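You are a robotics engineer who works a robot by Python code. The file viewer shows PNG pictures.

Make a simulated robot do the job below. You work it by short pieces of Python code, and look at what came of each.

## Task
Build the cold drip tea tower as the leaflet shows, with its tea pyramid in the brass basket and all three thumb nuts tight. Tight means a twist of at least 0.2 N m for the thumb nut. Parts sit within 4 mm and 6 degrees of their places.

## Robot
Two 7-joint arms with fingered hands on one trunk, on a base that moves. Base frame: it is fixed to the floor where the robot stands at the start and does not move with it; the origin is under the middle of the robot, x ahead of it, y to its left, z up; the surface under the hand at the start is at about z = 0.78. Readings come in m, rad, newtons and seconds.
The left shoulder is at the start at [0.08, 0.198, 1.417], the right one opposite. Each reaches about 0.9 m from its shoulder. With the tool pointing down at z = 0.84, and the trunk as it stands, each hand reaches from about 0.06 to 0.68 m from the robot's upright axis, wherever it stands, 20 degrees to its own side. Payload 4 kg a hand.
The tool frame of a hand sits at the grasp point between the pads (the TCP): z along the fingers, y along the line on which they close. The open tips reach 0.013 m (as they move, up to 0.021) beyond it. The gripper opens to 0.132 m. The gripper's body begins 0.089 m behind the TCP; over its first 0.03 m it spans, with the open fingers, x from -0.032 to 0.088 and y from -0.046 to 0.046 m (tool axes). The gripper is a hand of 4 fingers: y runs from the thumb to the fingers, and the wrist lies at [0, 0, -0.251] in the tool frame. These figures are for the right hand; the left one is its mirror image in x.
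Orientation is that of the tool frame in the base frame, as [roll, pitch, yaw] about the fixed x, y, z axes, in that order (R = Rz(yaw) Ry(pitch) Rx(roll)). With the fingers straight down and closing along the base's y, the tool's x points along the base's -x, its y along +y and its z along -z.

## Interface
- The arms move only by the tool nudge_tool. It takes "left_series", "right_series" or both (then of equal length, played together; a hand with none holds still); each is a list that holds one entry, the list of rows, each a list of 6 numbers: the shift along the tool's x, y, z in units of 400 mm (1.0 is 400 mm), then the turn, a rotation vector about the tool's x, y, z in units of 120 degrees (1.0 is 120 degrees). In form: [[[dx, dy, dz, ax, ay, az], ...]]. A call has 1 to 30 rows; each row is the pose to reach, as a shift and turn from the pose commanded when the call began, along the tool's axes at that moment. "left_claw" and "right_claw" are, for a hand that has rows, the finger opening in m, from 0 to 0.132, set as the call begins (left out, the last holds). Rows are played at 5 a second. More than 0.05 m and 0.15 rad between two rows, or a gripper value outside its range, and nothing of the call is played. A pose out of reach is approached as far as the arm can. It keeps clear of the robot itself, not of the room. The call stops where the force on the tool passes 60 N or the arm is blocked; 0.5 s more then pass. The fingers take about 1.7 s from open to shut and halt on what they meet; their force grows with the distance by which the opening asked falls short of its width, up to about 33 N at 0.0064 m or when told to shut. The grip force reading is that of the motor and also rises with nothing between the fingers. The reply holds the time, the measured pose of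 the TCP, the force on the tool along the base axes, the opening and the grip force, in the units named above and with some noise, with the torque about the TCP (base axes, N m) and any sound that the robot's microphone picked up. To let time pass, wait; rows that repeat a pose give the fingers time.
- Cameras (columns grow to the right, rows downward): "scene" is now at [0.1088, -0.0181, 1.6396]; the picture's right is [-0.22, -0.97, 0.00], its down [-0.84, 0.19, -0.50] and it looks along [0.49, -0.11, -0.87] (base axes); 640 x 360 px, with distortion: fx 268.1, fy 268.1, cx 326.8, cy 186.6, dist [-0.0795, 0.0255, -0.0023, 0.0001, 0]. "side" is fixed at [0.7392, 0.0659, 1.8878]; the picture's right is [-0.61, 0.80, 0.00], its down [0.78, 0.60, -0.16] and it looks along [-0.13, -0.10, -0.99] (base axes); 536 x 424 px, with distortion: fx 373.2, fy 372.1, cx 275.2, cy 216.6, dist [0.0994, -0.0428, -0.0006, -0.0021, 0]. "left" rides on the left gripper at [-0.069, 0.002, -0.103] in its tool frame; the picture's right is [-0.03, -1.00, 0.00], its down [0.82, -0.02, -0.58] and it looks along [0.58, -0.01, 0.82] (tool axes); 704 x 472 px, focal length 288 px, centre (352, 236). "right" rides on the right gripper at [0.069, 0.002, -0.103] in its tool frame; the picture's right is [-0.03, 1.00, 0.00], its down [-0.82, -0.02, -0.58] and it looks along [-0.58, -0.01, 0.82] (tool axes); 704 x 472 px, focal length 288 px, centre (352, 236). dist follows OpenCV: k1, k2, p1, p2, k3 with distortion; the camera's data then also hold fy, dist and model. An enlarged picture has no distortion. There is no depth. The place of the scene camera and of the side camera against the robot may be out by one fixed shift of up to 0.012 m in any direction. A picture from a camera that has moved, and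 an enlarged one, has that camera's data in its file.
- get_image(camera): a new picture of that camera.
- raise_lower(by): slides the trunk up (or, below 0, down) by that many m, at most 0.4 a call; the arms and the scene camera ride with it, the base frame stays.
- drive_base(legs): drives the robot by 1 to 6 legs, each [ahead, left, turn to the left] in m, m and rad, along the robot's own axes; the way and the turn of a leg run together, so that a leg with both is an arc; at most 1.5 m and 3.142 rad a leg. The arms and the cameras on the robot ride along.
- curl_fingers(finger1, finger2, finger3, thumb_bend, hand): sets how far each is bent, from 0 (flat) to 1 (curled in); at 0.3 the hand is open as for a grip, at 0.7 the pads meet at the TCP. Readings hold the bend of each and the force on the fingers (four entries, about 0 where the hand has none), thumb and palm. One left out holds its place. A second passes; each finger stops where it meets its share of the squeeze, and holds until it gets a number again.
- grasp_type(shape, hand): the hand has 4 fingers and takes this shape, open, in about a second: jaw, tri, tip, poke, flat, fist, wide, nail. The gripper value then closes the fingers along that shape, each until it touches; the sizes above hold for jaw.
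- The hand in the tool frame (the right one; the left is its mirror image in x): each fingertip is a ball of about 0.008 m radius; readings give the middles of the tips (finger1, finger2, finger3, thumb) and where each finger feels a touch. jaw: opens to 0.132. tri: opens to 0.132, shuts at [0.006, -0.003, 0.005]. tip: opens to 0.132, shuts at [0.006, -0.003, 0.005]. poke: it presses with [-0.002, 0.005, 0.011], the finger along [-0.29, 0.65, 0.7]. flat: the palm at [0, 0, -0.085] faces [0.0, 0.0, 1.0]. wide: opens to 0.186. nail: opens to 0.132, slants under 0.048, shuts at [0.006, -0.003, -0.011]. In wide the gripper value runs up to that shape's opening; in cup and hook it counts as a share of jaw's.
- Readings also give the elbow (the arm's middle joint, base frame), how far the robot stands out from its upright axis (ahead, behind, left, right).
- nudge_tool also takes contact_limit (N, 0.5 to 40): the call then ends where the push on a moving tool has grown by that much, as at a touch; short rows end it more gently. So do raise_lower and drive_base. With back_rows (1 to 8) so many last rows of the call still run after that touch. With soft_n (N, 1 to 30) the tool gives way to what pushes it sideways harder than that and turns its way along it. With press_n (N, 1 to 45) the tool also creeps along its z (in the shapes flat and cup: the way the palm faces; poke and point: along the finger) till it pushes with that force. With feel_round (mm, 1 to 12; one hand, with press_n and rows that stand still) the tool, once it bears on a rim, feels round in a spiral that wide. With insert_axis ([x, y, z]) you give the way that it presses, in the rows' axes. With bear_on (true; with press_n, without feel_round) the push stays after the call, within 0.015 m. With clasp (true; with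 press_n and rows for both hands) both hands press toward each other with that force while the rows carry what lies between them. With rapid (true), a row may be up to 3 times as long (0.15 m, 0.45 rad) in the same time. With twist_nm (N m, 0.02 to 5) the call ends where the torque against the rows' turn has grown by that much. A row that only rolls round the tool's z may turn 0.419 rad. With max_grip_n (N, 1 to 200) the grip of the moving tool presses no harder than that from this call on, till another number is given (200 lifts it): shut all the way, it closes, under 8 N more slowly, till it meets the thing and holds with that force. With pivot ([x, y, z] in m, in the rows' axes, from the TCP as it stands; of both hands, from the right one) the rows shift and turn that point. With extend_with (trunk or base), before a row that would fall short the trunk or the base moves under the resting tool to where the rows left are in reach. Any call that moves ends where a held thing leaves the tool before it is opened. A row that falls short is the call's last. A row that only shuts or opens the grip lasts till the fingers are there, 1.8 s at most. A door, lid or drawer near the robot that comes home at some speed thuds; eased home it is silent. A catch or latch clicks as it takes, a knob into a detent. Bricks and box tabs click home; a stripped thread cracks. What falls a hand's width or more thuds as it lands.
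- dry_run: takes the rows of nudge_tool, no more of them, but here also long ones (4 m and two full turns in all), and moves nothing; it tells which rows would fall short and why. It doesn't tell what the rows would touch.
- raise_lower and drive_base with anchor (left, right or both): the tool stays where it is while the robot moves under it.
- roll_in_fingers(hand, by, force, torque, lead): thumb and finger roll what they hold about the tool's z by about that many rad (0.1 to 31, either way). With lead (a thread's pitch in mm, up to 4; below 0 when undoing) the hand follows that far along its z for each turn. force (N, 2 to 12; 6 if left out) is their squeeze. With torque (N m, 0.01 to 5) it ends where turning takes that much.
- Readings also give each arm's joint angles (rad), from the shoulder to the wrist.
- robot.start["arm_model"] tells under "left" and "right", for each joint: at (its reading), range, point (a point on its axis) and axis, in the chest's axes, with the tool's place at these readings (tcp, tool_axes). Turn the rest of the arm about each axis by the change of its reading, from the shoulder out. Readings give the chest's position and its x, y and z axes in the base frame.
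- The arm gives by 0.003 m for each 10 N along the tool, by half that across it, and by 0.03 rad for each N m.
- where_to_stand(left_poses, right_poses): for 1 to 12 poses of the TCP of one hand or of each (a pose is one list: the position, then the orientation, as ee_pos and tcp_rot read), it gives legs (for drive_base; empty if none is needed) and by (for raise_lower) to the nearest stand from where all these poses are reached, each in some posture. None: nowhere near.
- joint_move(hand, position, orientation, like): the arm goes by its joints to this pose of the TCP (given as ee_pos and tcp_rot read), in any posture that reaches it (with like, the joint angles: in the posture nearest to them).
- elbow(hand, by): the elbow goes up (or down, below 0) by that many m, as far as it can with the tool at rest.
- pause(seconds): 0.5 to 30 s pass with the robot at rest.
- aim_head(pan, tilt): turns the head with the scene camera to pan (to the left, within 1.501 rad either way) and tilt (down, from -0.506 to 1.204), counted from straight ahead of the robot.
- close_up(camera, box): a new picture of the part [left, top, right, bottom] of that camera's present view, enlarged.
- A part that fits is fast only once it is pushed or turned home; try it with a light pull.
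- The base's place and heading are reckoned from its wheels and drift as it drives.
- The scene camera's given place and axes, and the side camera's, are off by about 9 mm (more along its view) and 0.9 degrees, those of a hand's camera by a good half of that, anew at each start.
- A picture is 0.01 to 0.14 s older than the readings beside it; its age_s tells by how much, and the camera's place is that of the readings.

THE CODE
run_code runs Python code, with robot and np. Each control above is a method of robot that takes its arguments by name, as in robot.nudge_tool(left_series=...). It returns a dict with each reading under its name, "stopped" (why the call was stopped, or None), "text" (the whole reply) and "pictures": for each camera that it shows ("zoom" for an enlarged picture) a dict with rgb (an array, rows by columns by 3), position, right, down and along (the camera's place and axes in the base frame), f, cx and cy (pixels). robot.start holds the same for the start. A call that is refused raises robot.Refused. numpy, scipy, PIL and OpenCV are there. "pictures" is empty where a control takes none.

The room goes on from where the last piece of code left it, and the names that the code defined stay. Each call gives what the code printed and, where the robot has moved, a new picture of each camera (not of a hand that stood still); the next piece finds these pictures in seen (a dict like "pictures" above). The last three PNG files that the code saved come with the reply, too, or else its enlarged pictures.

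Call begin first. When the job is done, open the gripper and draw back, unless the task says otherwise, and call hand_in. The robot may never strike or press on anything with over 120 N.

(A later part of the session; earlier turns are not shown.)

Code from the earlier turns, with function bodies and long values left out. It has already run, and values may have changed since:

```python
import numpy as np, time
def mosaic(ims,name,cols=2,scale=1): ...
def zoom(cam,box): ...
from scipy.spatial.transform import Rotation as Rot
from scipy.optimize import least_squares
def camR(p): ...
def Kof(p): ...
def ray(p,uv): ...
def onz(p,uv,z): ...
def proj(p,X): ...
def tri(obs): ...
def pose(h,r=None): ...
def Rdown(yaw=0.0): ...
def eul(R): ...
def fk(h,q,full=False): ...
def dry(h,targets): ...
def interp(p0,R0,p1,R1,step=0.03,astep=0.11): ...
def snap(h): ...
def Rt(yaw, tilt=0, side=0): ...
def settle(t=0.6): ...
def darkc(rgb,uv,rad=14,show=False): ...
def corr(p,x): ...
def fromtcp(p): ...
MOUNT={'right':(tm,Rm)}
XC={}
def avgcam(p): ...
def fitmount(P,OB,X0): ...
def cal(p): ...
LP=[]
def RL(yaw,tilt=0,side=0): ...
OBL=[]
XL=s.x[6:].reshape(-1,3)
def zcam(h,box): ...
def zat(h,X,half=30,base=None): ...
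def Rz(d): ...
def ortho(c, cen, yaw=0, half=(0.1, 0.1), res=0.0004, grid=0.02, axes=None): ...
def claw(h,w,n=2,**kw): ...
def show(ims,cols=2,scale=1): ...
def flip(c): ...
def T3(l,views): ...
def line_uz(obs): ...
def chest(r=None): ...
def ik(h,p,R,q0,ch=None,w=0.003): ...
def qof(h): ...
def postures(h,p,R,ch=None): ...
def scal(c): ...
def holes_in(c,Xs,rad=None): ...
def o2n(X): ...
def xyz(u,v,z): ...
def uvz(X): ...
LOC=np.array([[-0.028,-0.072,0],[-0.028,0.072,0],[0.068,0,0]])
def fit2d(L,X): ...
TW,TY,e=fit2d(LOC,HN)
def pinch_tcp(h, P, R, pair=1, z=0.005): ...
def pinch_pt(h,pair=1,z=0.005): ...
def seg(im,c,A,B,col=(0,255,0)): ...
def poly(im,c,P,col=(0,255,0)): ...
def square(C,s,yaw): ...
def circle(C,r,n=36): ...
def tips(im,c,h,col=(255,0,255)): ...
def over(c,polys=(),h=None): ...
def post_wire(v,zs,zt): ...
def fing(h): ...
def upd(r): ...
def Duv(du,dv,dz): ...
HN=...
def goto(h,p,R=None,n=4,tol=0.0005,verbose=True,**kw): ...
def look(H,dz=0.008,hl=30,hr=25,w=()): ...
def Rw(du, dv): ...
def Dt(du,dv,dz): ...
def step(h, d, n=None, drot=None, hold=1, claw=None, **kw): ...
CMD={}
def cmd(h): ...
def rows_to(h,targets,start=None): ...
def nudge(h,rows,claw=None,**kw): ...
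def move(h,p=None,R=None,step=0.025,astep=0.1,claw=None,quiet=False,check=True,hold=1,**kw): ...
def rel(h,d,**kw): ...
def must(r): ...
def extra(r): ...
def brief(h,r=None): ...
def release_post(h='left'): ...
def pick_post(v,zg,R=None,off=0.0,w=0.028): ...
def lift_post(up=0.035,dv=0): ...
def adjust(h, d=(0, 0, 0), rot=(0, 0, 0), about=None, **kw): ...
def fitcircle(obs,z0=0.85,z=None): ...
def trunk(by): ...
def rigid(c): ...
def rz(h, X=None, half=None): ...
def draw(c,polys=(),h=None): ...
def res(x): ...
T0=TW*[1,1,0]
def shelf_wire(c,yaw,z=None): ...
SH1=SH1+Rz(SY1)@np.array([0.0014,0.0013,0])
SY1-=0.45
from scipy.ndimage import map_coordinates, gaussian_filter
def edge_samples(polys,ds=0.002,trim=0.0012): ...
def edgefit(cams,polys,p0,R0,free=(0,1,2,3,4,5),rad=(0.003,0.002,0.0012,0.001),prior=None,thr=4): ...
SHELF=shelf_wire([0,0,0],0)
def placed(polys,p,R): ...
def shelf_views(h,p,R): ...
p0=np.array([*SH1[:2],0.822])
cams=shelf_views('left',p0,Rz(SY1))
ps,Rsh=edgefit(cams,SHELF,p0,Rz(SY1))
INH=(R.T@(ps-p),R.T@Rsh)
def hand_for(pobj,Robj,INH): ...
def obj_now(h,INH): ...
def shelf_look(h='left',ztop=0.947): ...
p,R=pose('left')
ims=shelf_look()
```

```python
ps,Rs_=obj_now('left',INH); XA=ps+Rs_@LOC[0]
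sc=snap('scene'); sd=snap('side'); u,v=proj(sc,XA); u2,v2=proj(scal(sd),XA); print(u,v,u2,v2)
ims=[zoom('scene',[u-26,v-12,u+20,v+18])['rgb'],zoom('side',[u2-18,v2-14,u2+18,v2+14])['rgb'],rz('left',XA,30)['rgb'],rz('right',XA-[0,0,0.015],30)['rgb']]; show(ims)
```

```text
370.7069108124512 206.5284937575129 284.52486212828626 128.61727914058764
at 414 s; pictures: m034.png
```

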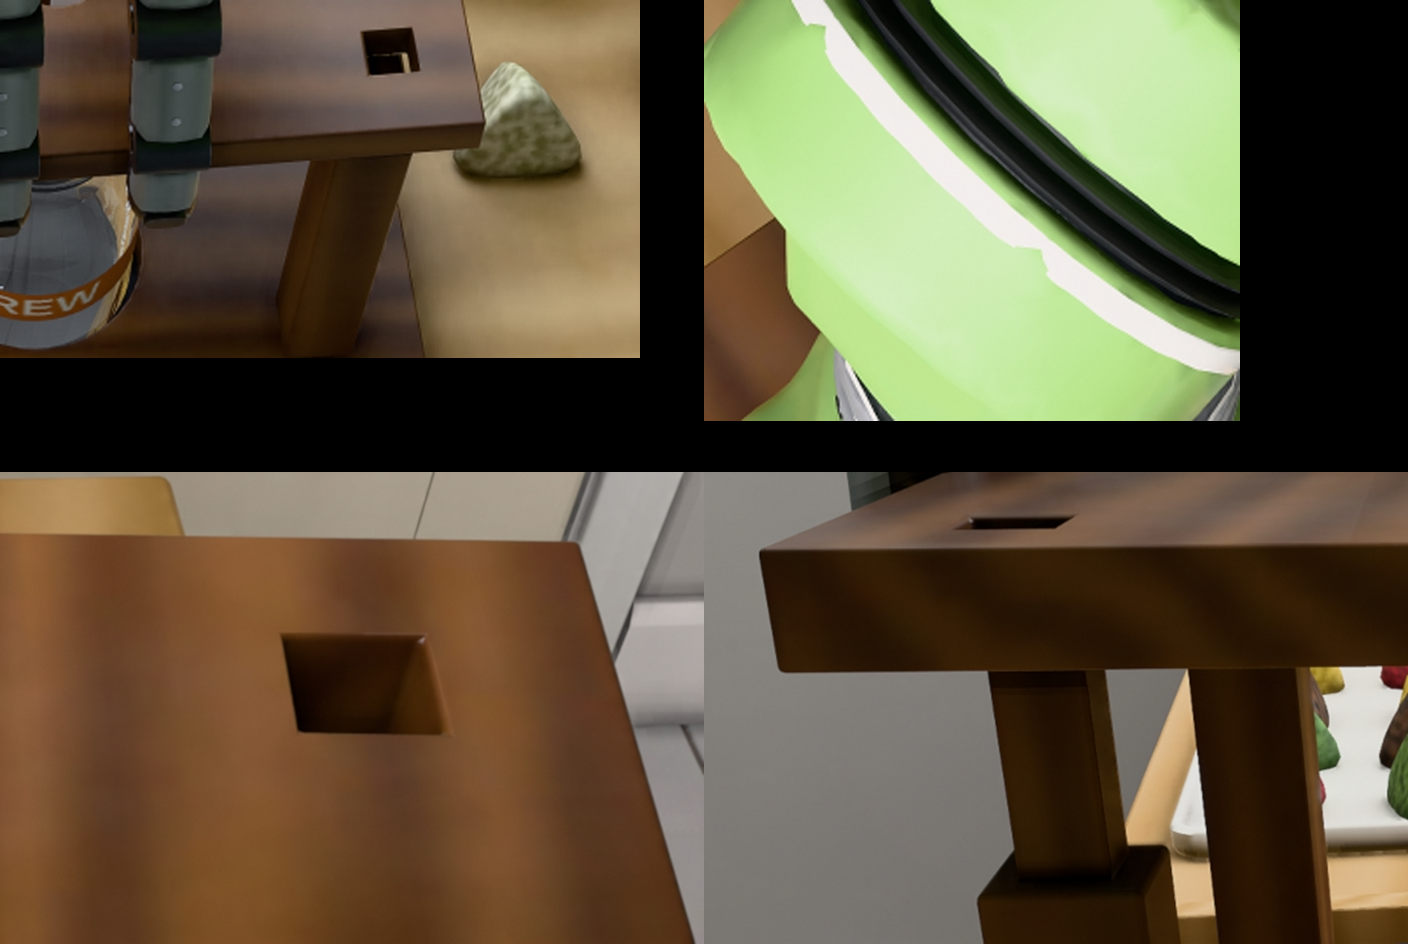

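```python
rel('left',[0,0,0.0015],quiet=True)
ps,Rs_=obj_now('left',INH)
adjust('left',(0.9,0.4,0),(0,0,0.35),ps)
r=rel('left',[0,0,-0.028],step=0.0012,contact_limit=5); p,R=pose('left'); print('shelf top',(p+R@INH[0])[2]); fing('left')
ims=shelf_look(); show(ims)
```

```text
l uvz [0.491  0.0341 0.9562] rpy [ 179.9    0.5 -105.8] F [0.6, -0.3, -0.2] T [-0.05, 0.09, 0.01] w 0.1277 g 25.4 
l uvz [0.4917 0.0336 0.9541] rpy [ 179.7    0.  -105.9] F [-0.5, 0.7, 1.9] T [-0.23, 0.18, -0.02] w 0.1277 g 25.3 STOP stopped in row 5 (left hand): the force on the tool changed by as much as w
shelf top 0.9552532884702066
   w 0.1277 g 25.3 ff [27.6, 25.7, 27.4, 0.0, 25.5, 0.0] tips [[-0.0176, 0.071, 0.0052], [0.0185, 0.0713, 0.0047], [0.018, -0.0724, 0.0044], [-0.0183, -0.0738, 0.0052]] [('left_touch', [[-0.0181, 0.0659, 0.0], [0.018, 0.066, -0.0011], [0.0176, -0.0685, -0.0022], [-0.0174, -0.0677, -0.0011]])]
at 417 s; pictures: scene, side, m035.png
```

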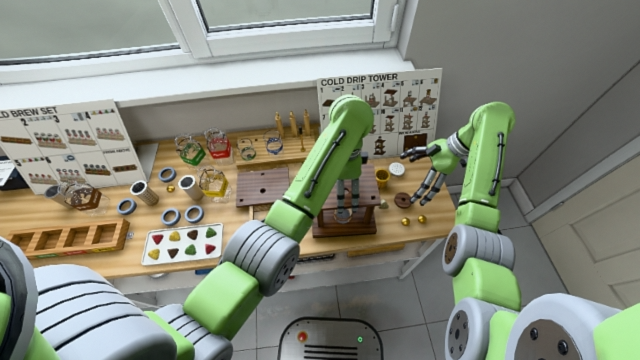

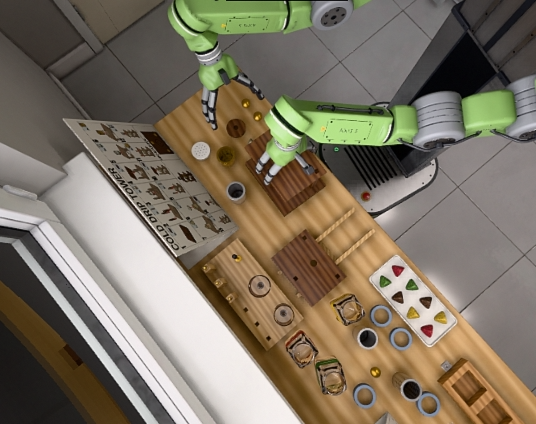

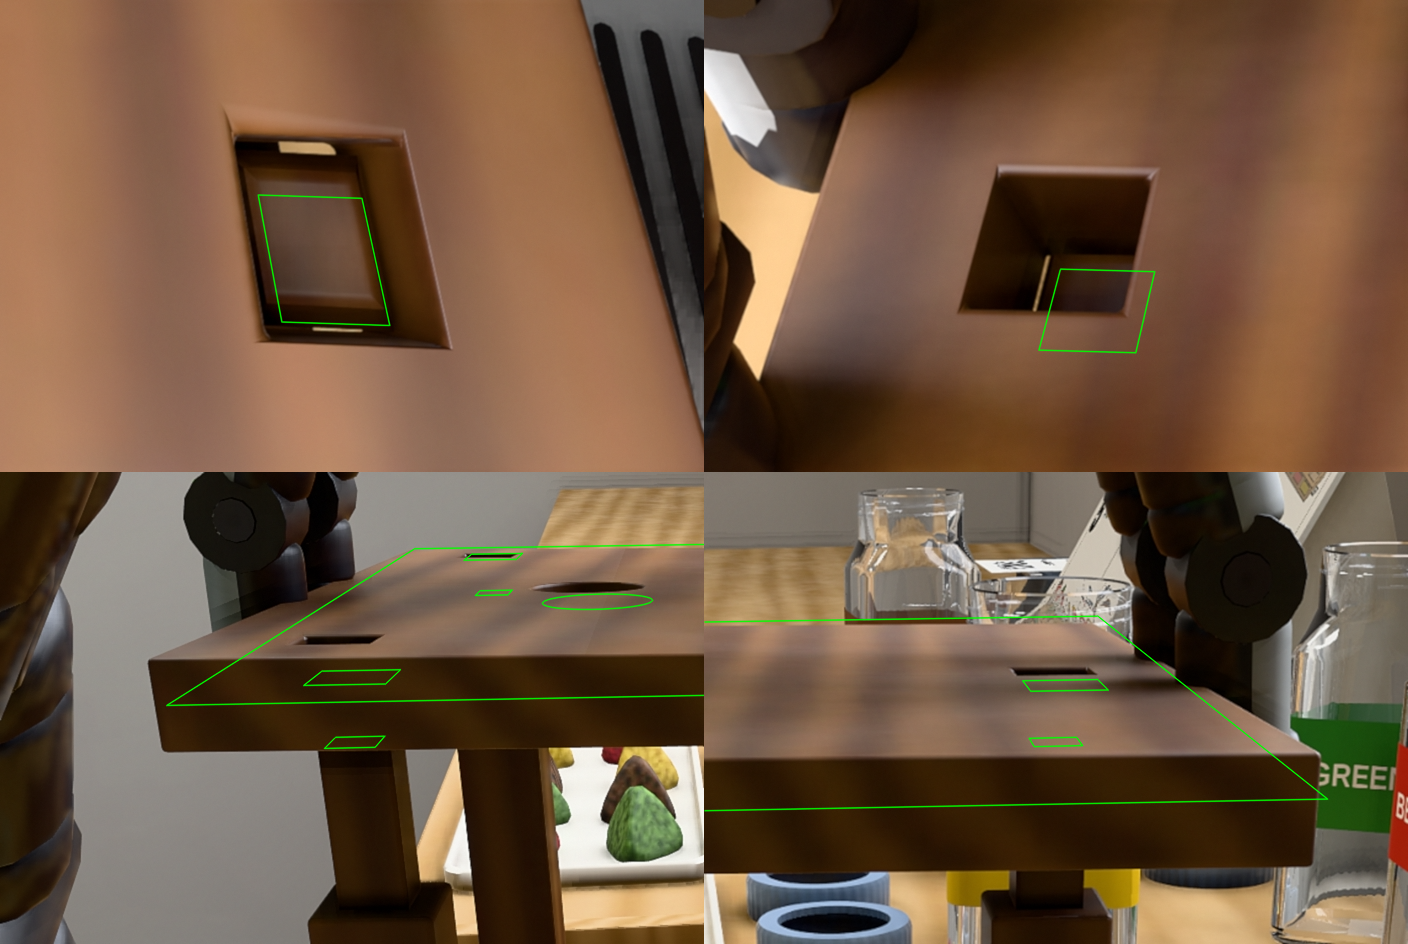

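```python
rel('left',[0,0,0.0075],step=0.002,hold=3); settle()
ps,Rs_=obj_now('left',INH); cams=shelf_views('left',ps,Rs_); ps,Rs_=edgefit(cams,SHELF,ps,Rs_)
p,R=cmd('left'); INH=(R.T@(ps-p),R.T@Rs_); print('shelf vs tower mm',Rz(TY).T@(ps-T0)*1000,np.degrees(Rot.from_matrix(Rz(TY).T@Rs_).as_rotvec()))
XA=ps+Rs_@LOC[0]
ims=shelf_look()+[zoom('scene',[u-26,v-12,u+20,v+18])['rgb'],rz('right',XA-[0,0,0.015],30)['rgb']]; show(ims)
```

```text
l uvz [0.4929 0.0336 0.9609] rpy [ 179.9    0.6 -105.8] F [-0.2, -1.0, -1.7] T [-0.01, 0.01, 0.03] w 0.1271 g 26.3 
fit n 115 med mm 0.17 shift(tower) mm [-0.08  0.14  0.07] rot deg [-0.47  0.22 -0.06]
shelf vs tower mm [  1.356   -0.8587 962.5971] [-0.9209  0.3827  0.1133]
at 419 s; pictures: scene, left, side, m036.png
```

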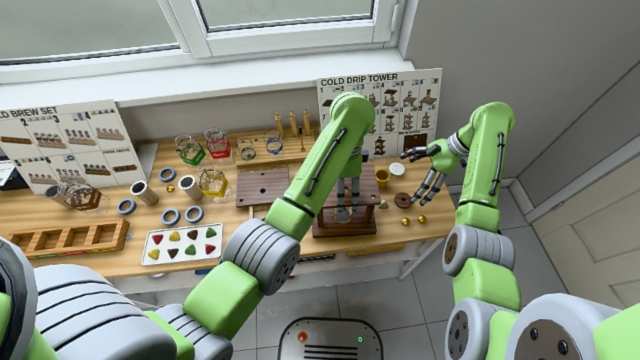

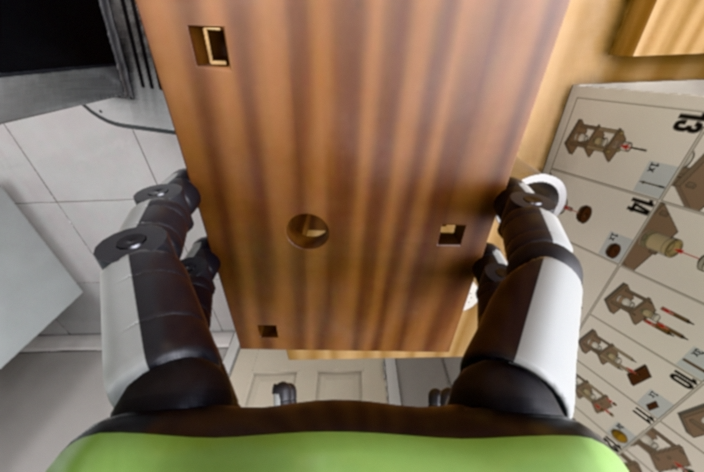

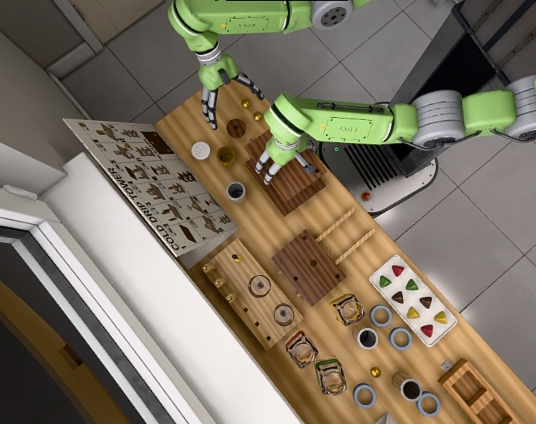

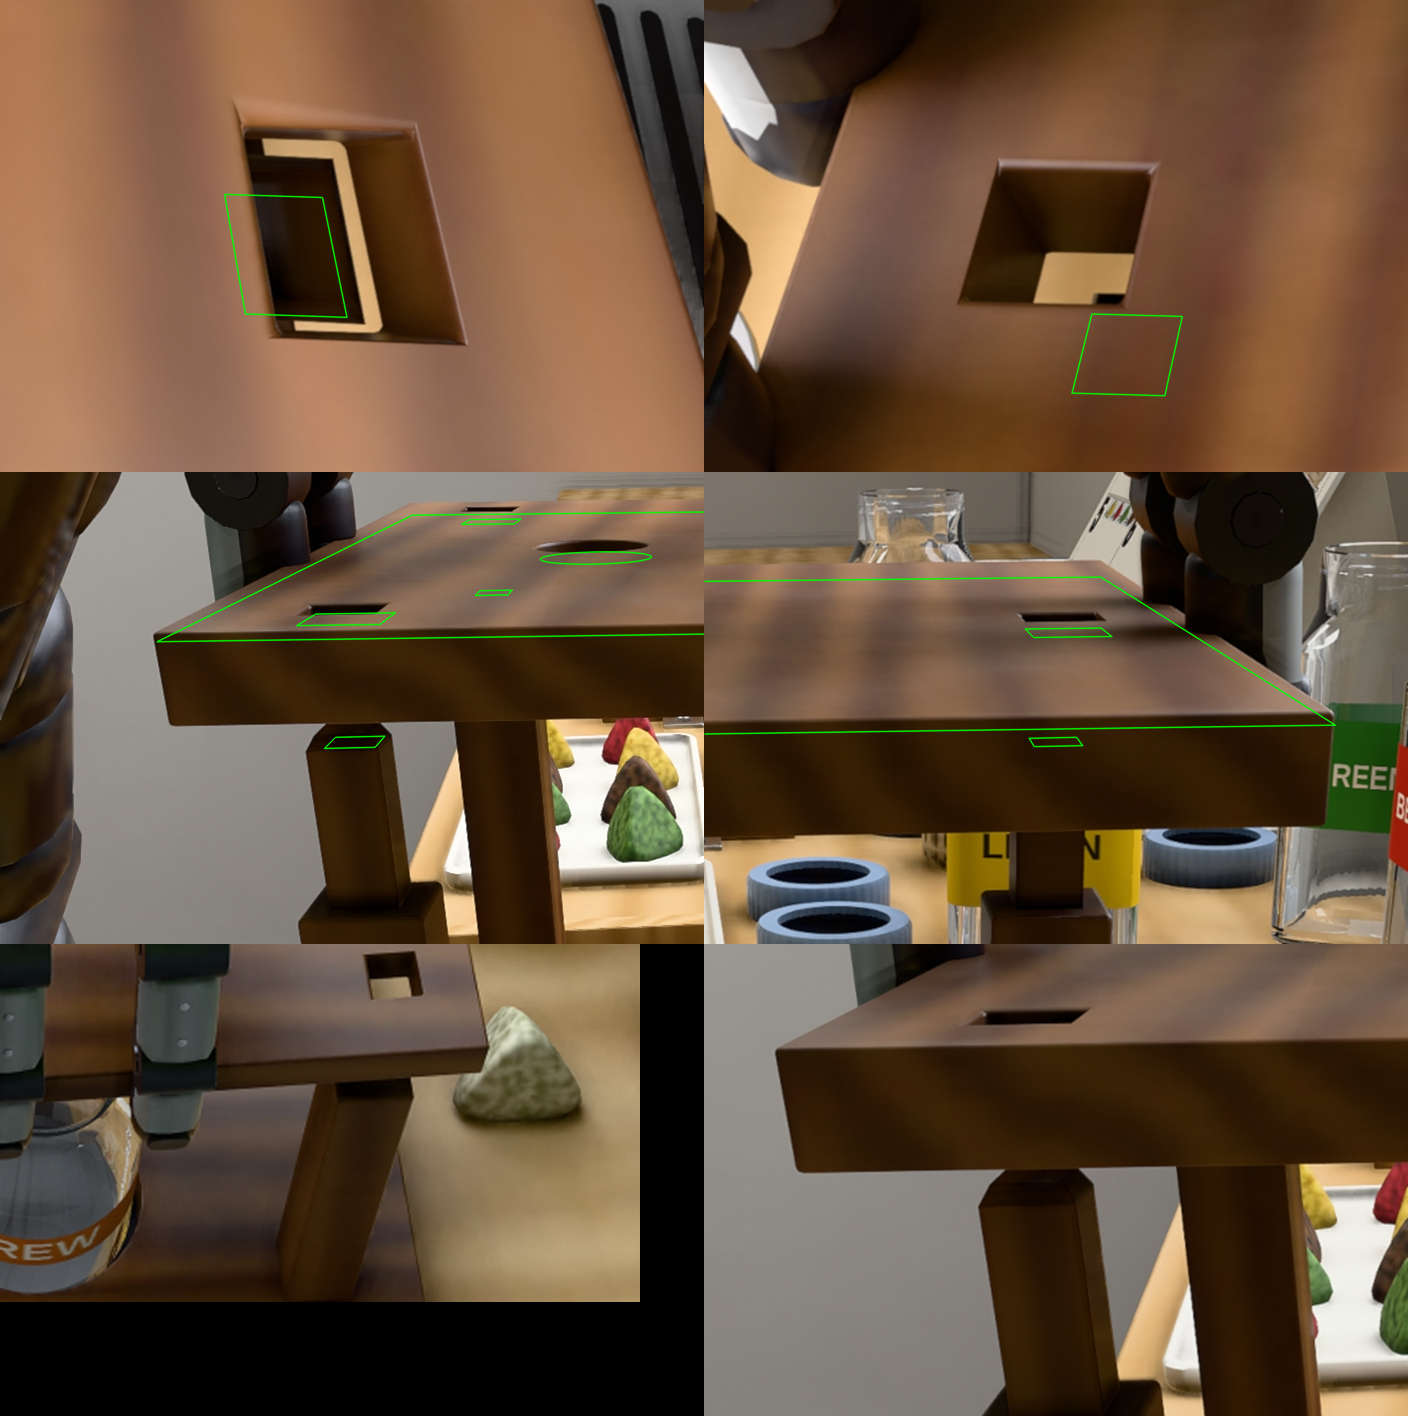

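```python
adjust('left',(-1.0,0,-2.0),hold=3); settle()
def shelf_look2(h='left',ztop=0.947):
    ps,Rs_=obj_now(h,INH); w=[square(HN[k]*[1,1,0]+[0,0,ztop],0.007,TY) for k in range(3)]
    o='right'
    ims=[rz(h,ps+Rs_@LOC[1],45)['rgb'],rz(h,ps+Rs_@LOC[2],35)['rgb']]
    for k,hf in((0,40),(2,32)):
        c=rz(o,HN[k]*[1,1,0]+[0,0,ztop+0.005],hf); im=c['rgb'].copy()
        for d in (-0.005,0.005): seg(im,c,HN[k]*[1,1,0]+Dt(d,0,ztop-0.025),HN[k]*[1,1,0]+Dt(d,0,ztop+0.03))
        ims.append(im)
    return ims
show(shelf_look2())
```

```text
l uvz [0.4905 0.0344 0.961 ] rpy [ 179.9    0.6 -105.8] F [0.0, -0.6, -2.2] T [-0.01, 0.02, 0.03] w 0.1271 g 25.9
at 421 s; pictures: scene, side, m037.png
```

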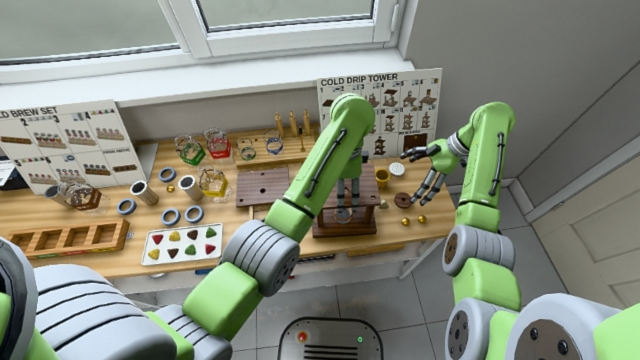

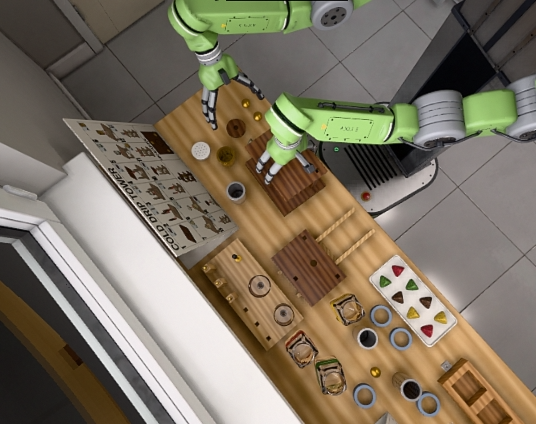

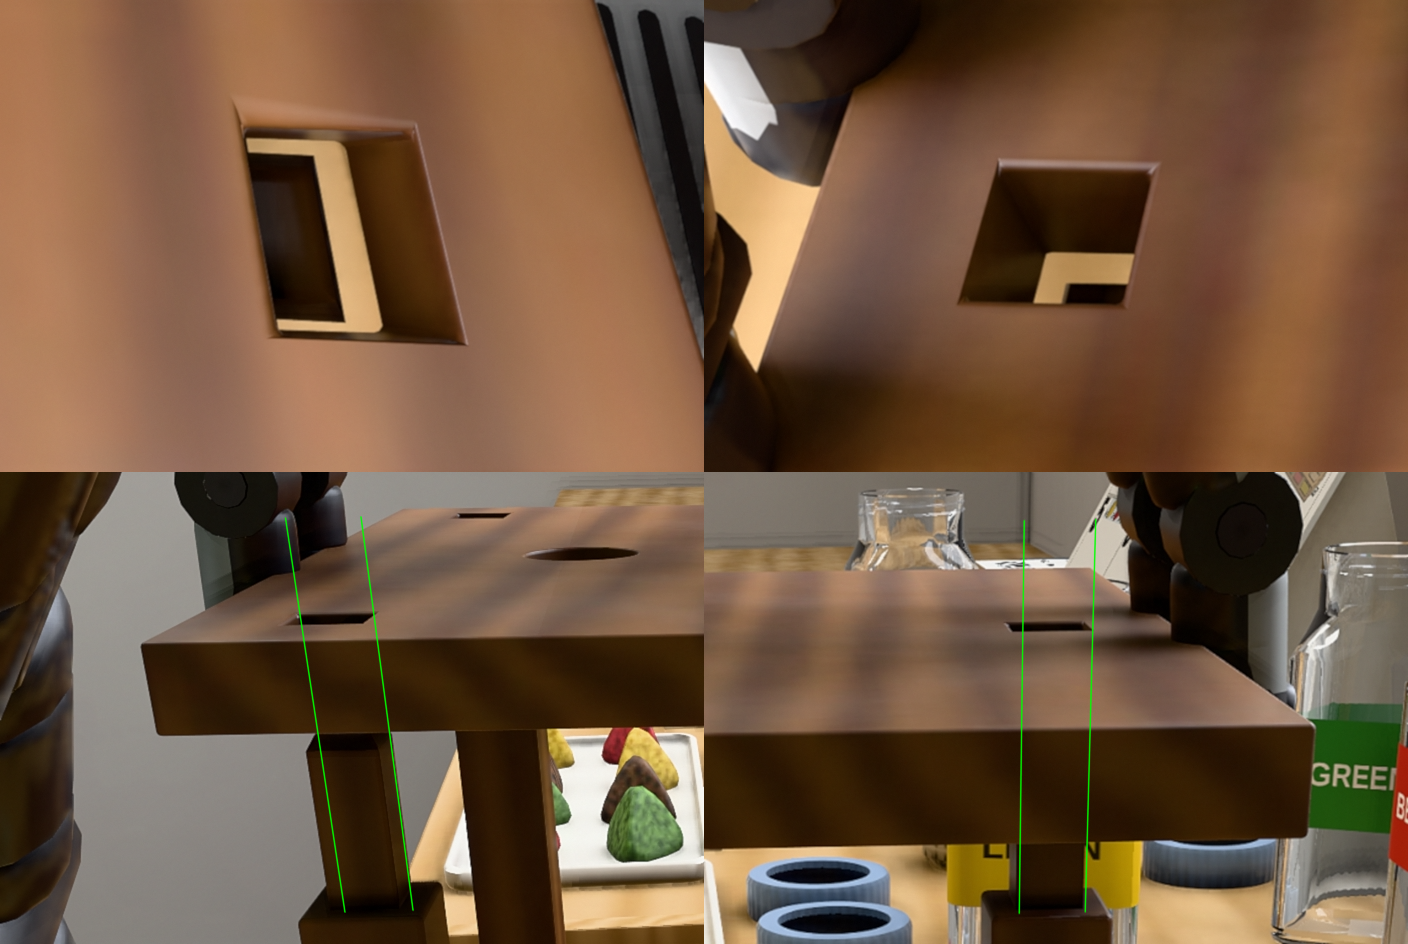

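```python
r=rel('left',[0,0,-0.032],step=0.0012,contact_limit=4); p,R=pose('left'); print('shelf top',(p+R@INH[0])[2]); fing('left')
show(shelf_look2()+[zoom('scene',[u-26,v-12,u+20,v+18])['rgb']])
```

```text
l uvz [0.4903 0.035  0.9328] rpy [-180.     0.7 -105.8] F [-1.0, 0.0, -0.6] T [0.02, -0.04, 0.01] w 0.127 g 26.5 STOP stopped in row 25 (left hand): the force on the tool changed by as much as 
shelf top 0.9339241399453447
   w 0.127 g 26.5 ff [26.9, 27.0, 28.9, 0.0, 25.2, 0.1] tips [[-0.0176, 0.071, 0.0052], [0.0185, 0.0713, 0.0047], [0.018, -0.0724, 0.0044], [-0.0183, -0.0738, 0.0052]] [('left_touch', [[-0.0186, 0.0661, -0.0006], [0.018, 0.066, -0.0012], [0.018, -0.0681, -0.0014], [-0.0189, -0.0681, -0.0021]])]
at 427 s; pictures: scene, left, side, m038.png
```

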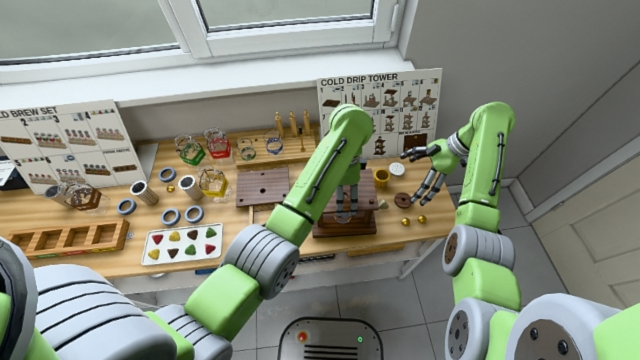

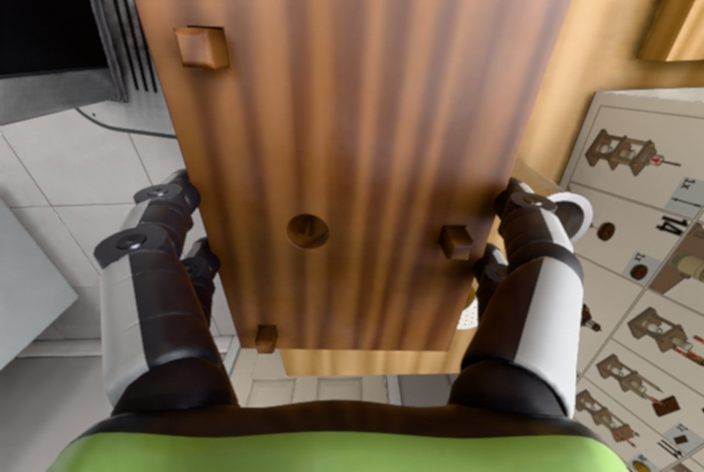

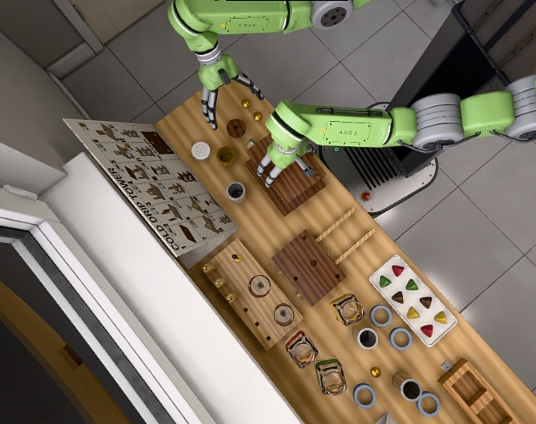

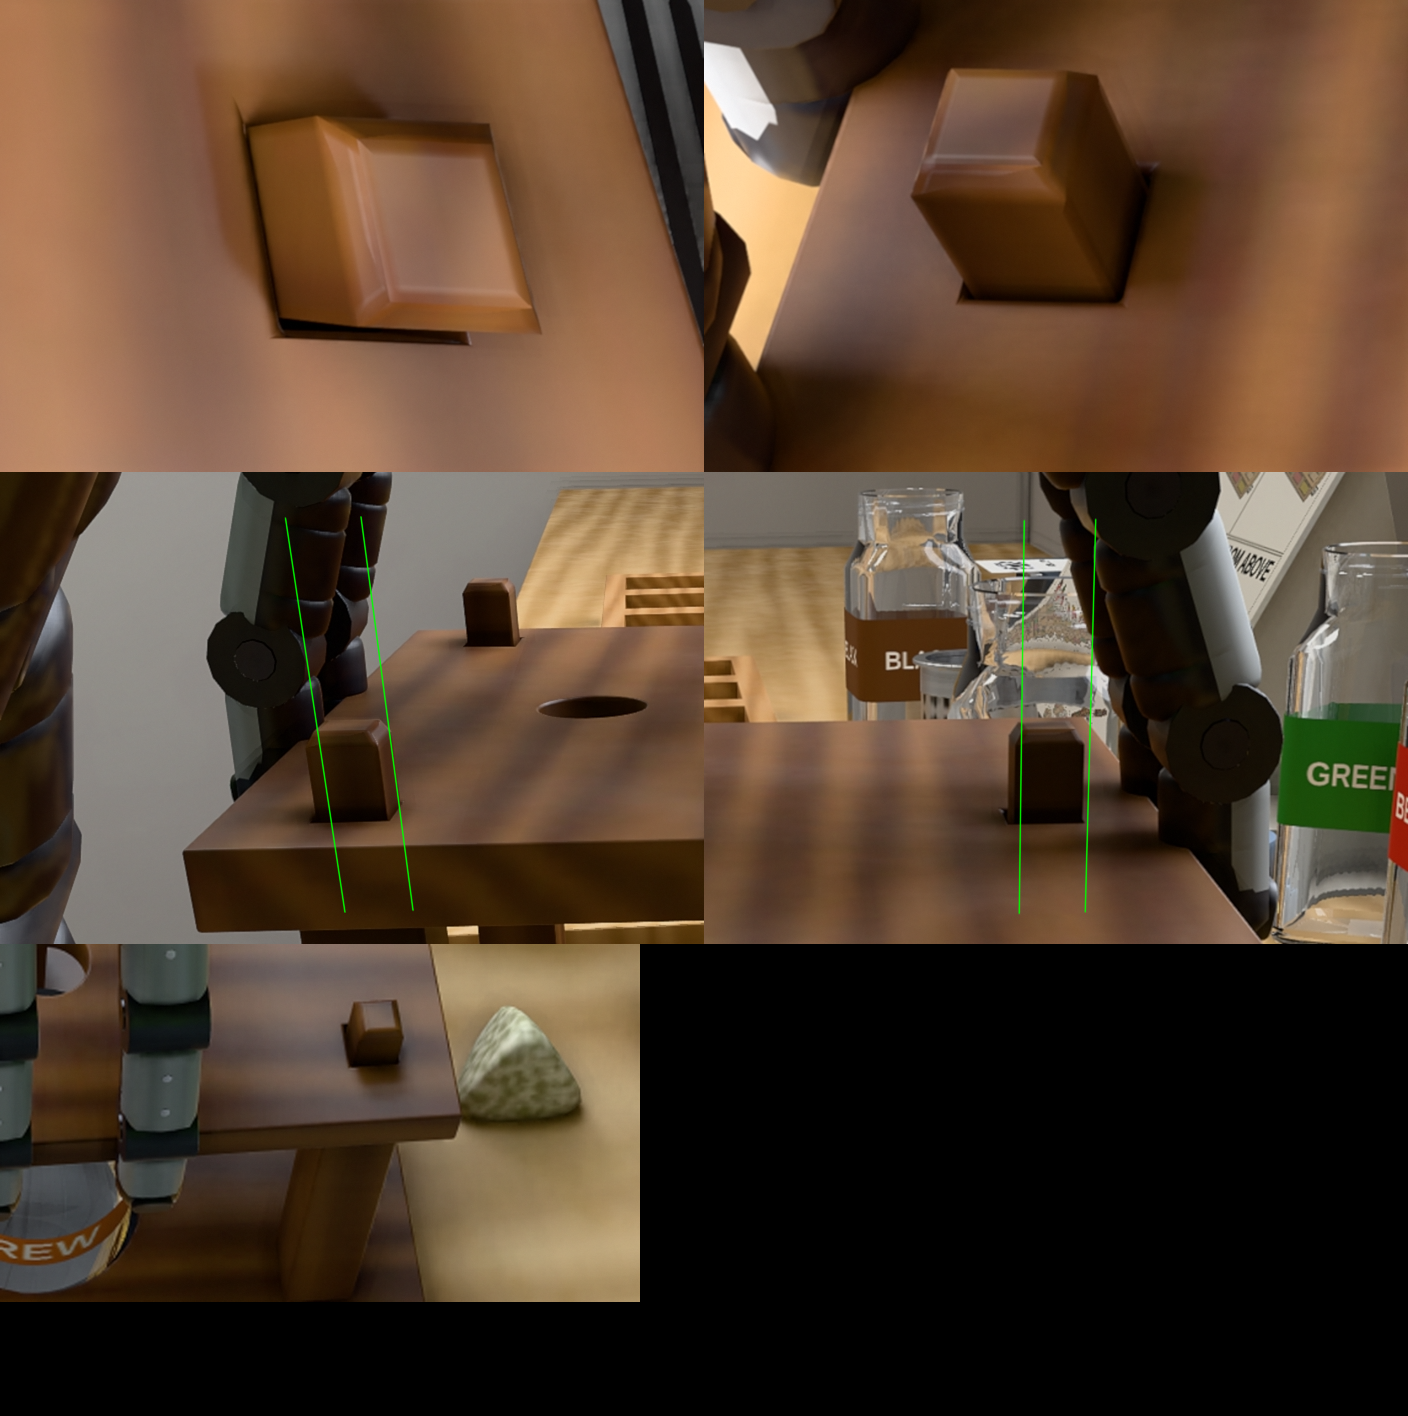

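```python
rel('left',[0,0,-0.004],step=0.001,contact_limit=6)
claw('left',0.15,6); brief('left'); must(rel('left',[0,0,0.03],step=0.006,contact_limit=3)); rel('left',[0,0,0.04])
ims=[rz('right',T0+[0,0,0.90],110)['rgb'],rz('left')['rgb']]
move('left',xyz(0.56,0.30,1.0),RL(-103)); upd(robot.grasp_type(shape='jaw',hand='left'))
r=upd(robot.drive_base(legs=[[0.059,0.01,0]])); extra(r); print(r['stopped'],r['robot x, y, heading']); CMD.clear()
trunk(-0.05)
TEA=xyz(0.755,0.339,0.871); Rk=RL(-103)
print(dry('left',[(TEA+[0,0,z],Rk) for z in(0.08,0.0)]))
move('left',xyz(0.69,0.36,0.99),Rk,claw=0.07); settle(); v1=rz('left',TEA,75)
move('left',xyz(0.70,0.339,0.97),RL(-13,5)); settle(); v2=rz('left',TEA,75)
show(ims+[draw(v,[circle(TEA,0.025)]) for v in (v1,v2)])
```

```text
l uvz [0.4911 0.0332 0.933 ] rpy [-180.     0.7 -105.8] F [-0.4, -0.3, -0.7] T [0.07, -0.01, 0.01] w 0.1271 g 25.7 STOP stopped in row 5 (left hand): the force on the tool changed by as much as w
l uvz [0.4923 0.0351 0.9317] rpy [ 179.9    0.6 -105.8] F [-0.4, 0.4, -0.1] T [0.01, 0.01, -0.01] w 0.1461 g 0.1 
l uvz [0.4906 0.0339 0.9627] rpy [-180.     0.6 -105.8] F [0.2, -0.7, 0.3] T [0.02, -0.02, -0.03] w 0.1461 g 0.1 
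l uvz [0.4891 0.0369 1.0009] rpy [-180.     0.6 -105.8] F [-0.4, 0.5, 0.0] T [-0.03, -0.01, -0.02] w 0.1461 g 0.0 
l uvz [0.5623 0.3012 1.0009] rpy [ 179.8   -0.5 -103. ] F [-0.1, 0.8, 0.5] T [0.01, 0.01, -0.01] w 0.1461 g 0.1 
None [0.0892, 0.1242, -0.392]
  >> right hand out of reach, approached as far as the arm can: row 1
trunk None [0.0939, 0.1216, 1.3464]
every row is in reach
l uvz [0.6904 0.3612 0.9889] rpy [ 180.    -0.1 -103.1] F [0.3, -0.4, -1.2] T [0.0, 0.01, -0.02] w 0.0678 g 0.1 
l uvz [0.7009 0.3383 0.9707] rpy [-179.7   -4.9  -12.9] F [1.0, 0.6, -0.5] T [-0.02, -0.02, 0.03] w 0.0703 g 0.0
at 447 s; pictures: scene, right, left, side, m039.png
```

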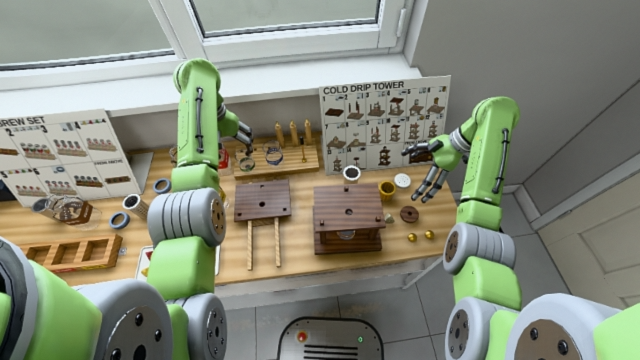

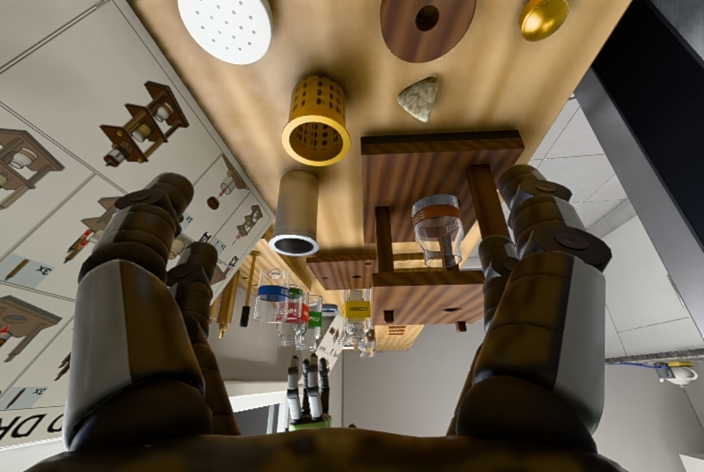

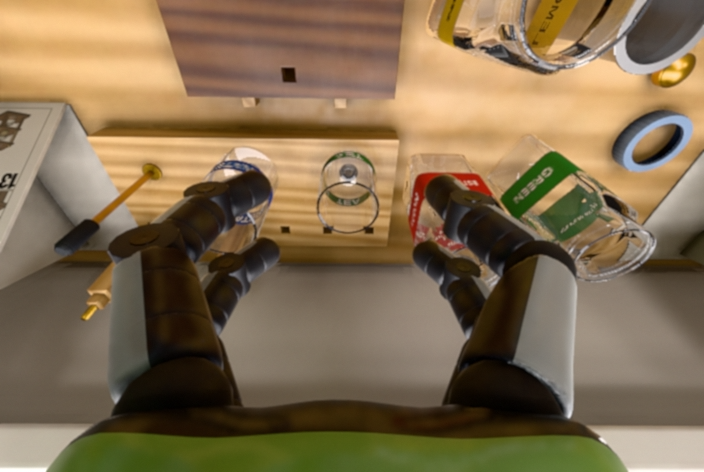

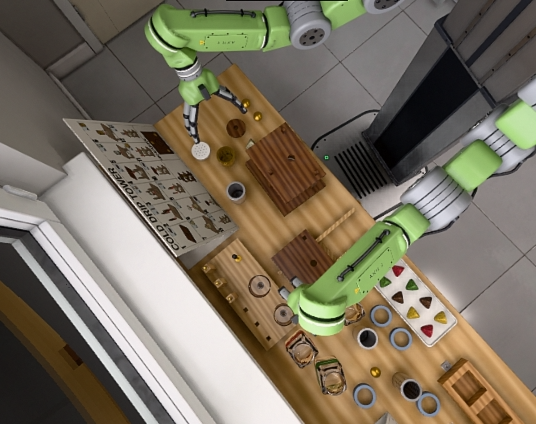

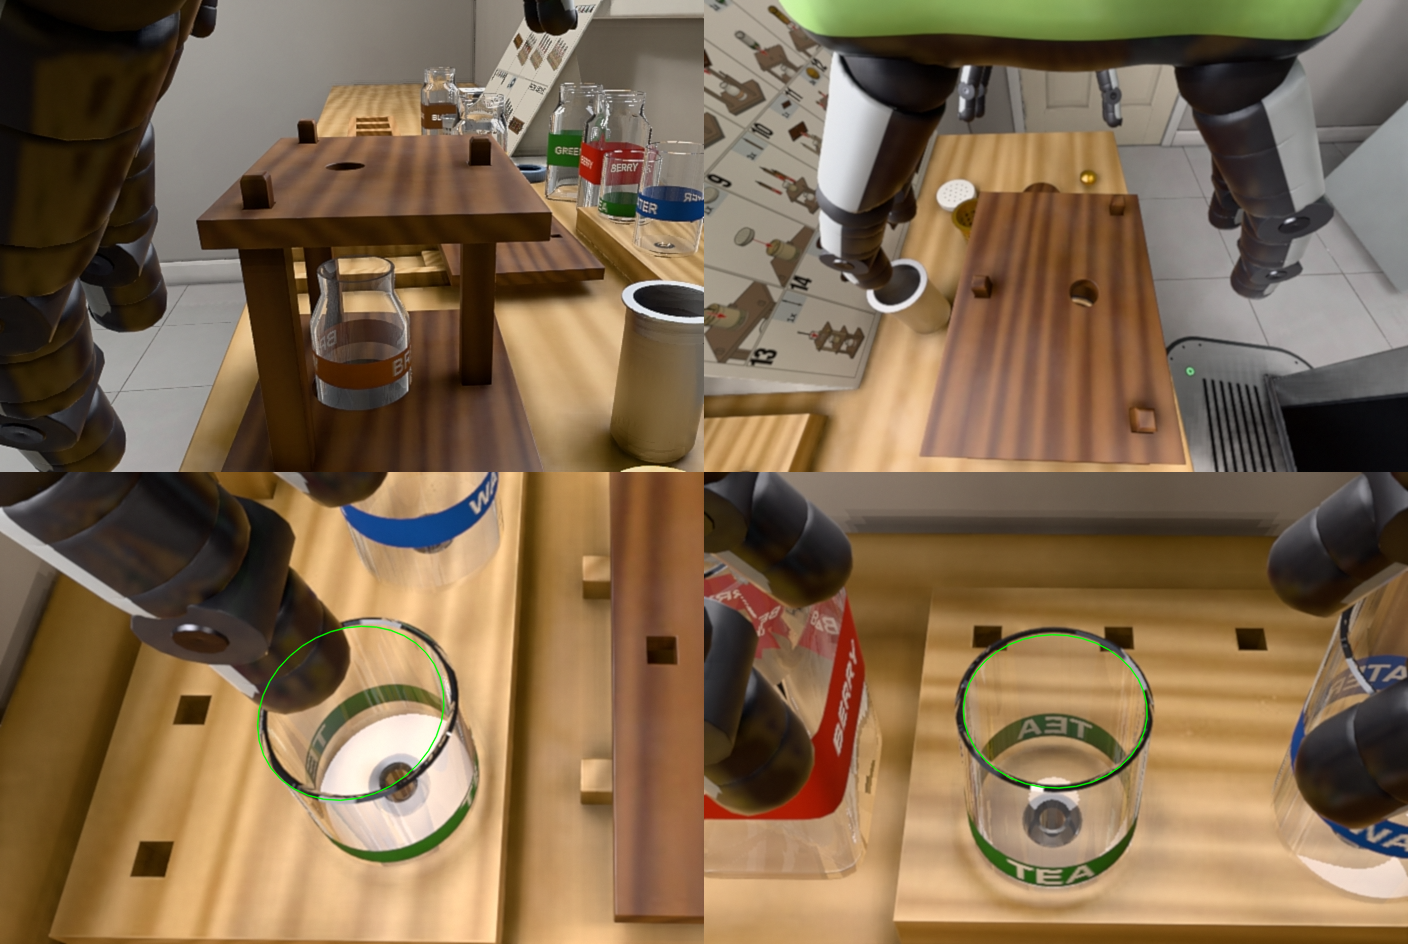

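```python
TEA,rt=fitcircle([(v1,[(259,735),(460,690),(375,617),(335,802),(420,776),(440,640)]),(v2,[(956,712),(1153,712),(1055,627),(1055,791)])])
K=TEA*[1,1,0]
move('left',xyz(0.72,0.339,0.97),Rk); move('left',K+[0,0,0.96],Rk,claw=0.064)
must(move('left',K+[0,0,0.90],Rk,step=0.01,contact_limit=3)); settle()
c=rz('left',TEA,100); show([draw(c,[circle(TEA,rt)],'left')],1)
```

```text
circle uvz [0.7515 0.3397 0.8767] r 0.0264 rms mm 0.52
l uvz [0.7192 0.34   0.9689] rpy [-179.7   -0.1 -103.2] F [-0.1, 0.8, 0.8] T [-0.01, 0.01, -0.01] w 0.0703 g 0.1 
l uvz [0.7516 0.3403 0.9607] rpy [-179.9   -0.1 -103. ] F [-0.1, -0.5, 0.7] T [0.0, 0.01, 0.04] w 0.0631 g 0.1 
l uvz [0.7518 0.339  0.9013] rpy [-179.7   -0.1 -103. ] F [-0.2, 0.2, 0.5] T [0.02, 0.05, 0.0] w 0.0629 g 0.1
at 455 s; pictures: scene, left, side, m040.png
```

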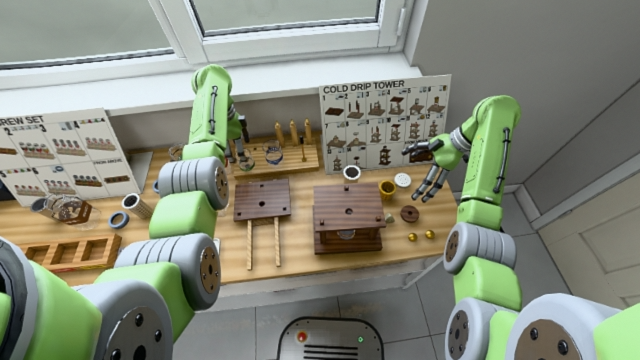

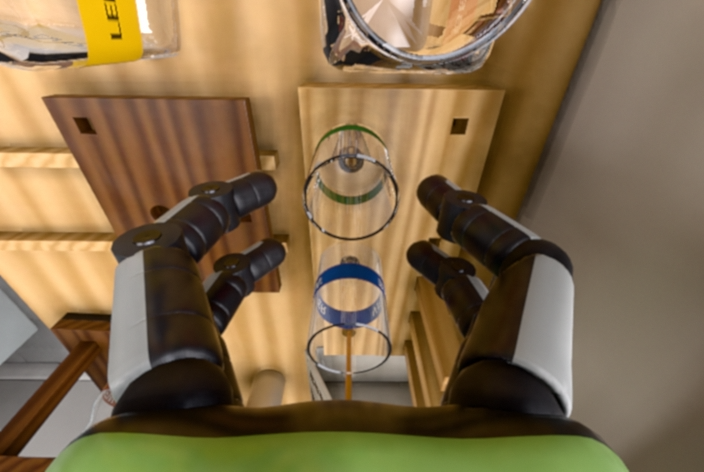

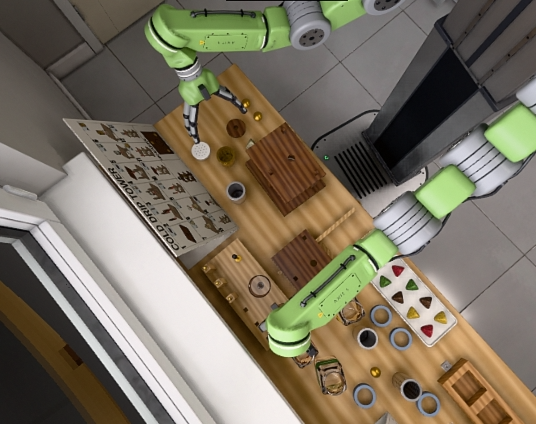

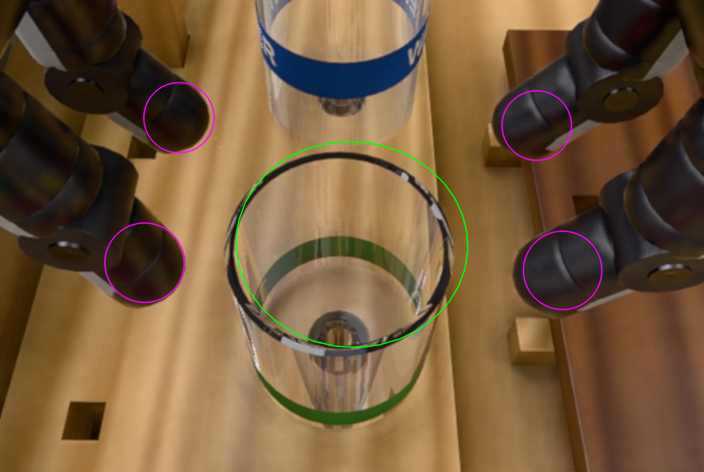

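```python
def refine(h,cc,duv,P,OB,X0):
    p_,R_=cc['tcp'],cc['R']; Xt=p_+R_@np.array([0,0,0.005]); tgt=np.array([703,471])-(proj(cc,Xt)+np.array(duv))
    raw=dict(cc); t_,Rm_=MOUNT[h]; raw['position']=p_+R_@t_; raw['right'],raw['down'],raw['along']=(R_@Rm_).T; raw['cx']=703-cc['cx']; raw['cy']=471-cc['cy']
    PP=[avgcam(p) for p in P]
    def res(x):
        X=x[6:].reshape(-1,3); Cc=[corr(p,x) for p in PP]
        return np.concatenate([proj(Cc[i],X[j])-c for i,j,c in OB]+[1.0*(proj(corr(raw,x),Xt)-tgt)])
    s=least_squares(res,np.r_[XC[h],np.ravel(X0)],x_scale=0.001,loss='soft_l1'); print(XC[h],s.x[:6],np.sqrt(np.mean(s.fun**2))); XC[h]=s.x[:6]
refine('left',c,(-4.5,2.5),LP,OBL,XL)
c=rz('left',TEA,100)
TEA,rt=fitcircle([(c,[(224,250),(454,255),(340,152),(338,356)])],z=0.872)
K=TEA*[1,1,0]; ims=[draw(c,[circle(TEA,rt)],'left')]
must(move('left',K+[0,0,0.862],Rk,step=0.006,contact_limit=3))
claw('left',0.02,6,max_grip_n=12); fing('left'); brief('left')
ims.append(draw(rz('left',TEA,100),[circle(TEA,rt)],'left')); show(ims)
```

```text
[ 0.0039  0.0014 -0.0106  0.0135 -0.0028 -0.0012] [ 0.0025  0.0021 -0.0108  0.0148  0.0011 -0.0005] 0.4590467294859761
circle uvz [0.7544 0.3394 0.872 ] r 0.0267 rms mm 0.14
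l uvz [0.7539 0.3395 0.8622] rpy [-180.    -0.1 -103.1] F [0.1, -0.1, 0.5] T [0.03, -0.03, 0.0] w 0.0629 g 0.1 
   w 0.0376 g 9.1 ff [7.5, 6.9, 6.6, 0.0, 7.2, 0.1] tips [[-0.0179, 0.0268, 0.0045], [0.0178, 0.0277, 0.0044], [0.0176, -0.0259, 0.0046], [-0.0176, -0.0259, 0.0048]] [('left_touch', [[-0.0145, 0.0215, 0.0044], [0.0154, 0.0222, 0.0051], [0.0144, -0.0212, 0.0057], [-0.0155, -0.0211, 0.0046]])]
l uvz [0.7537 0.3395 0.8619] rpy [-180.    -0.1 -103.1] F [0.0, 0.9, 0.5] T [0.02, -0.03, 0.01] w 0.0376 g 9.1
at 460 s; pictures: scene, left, side, m041.png
```

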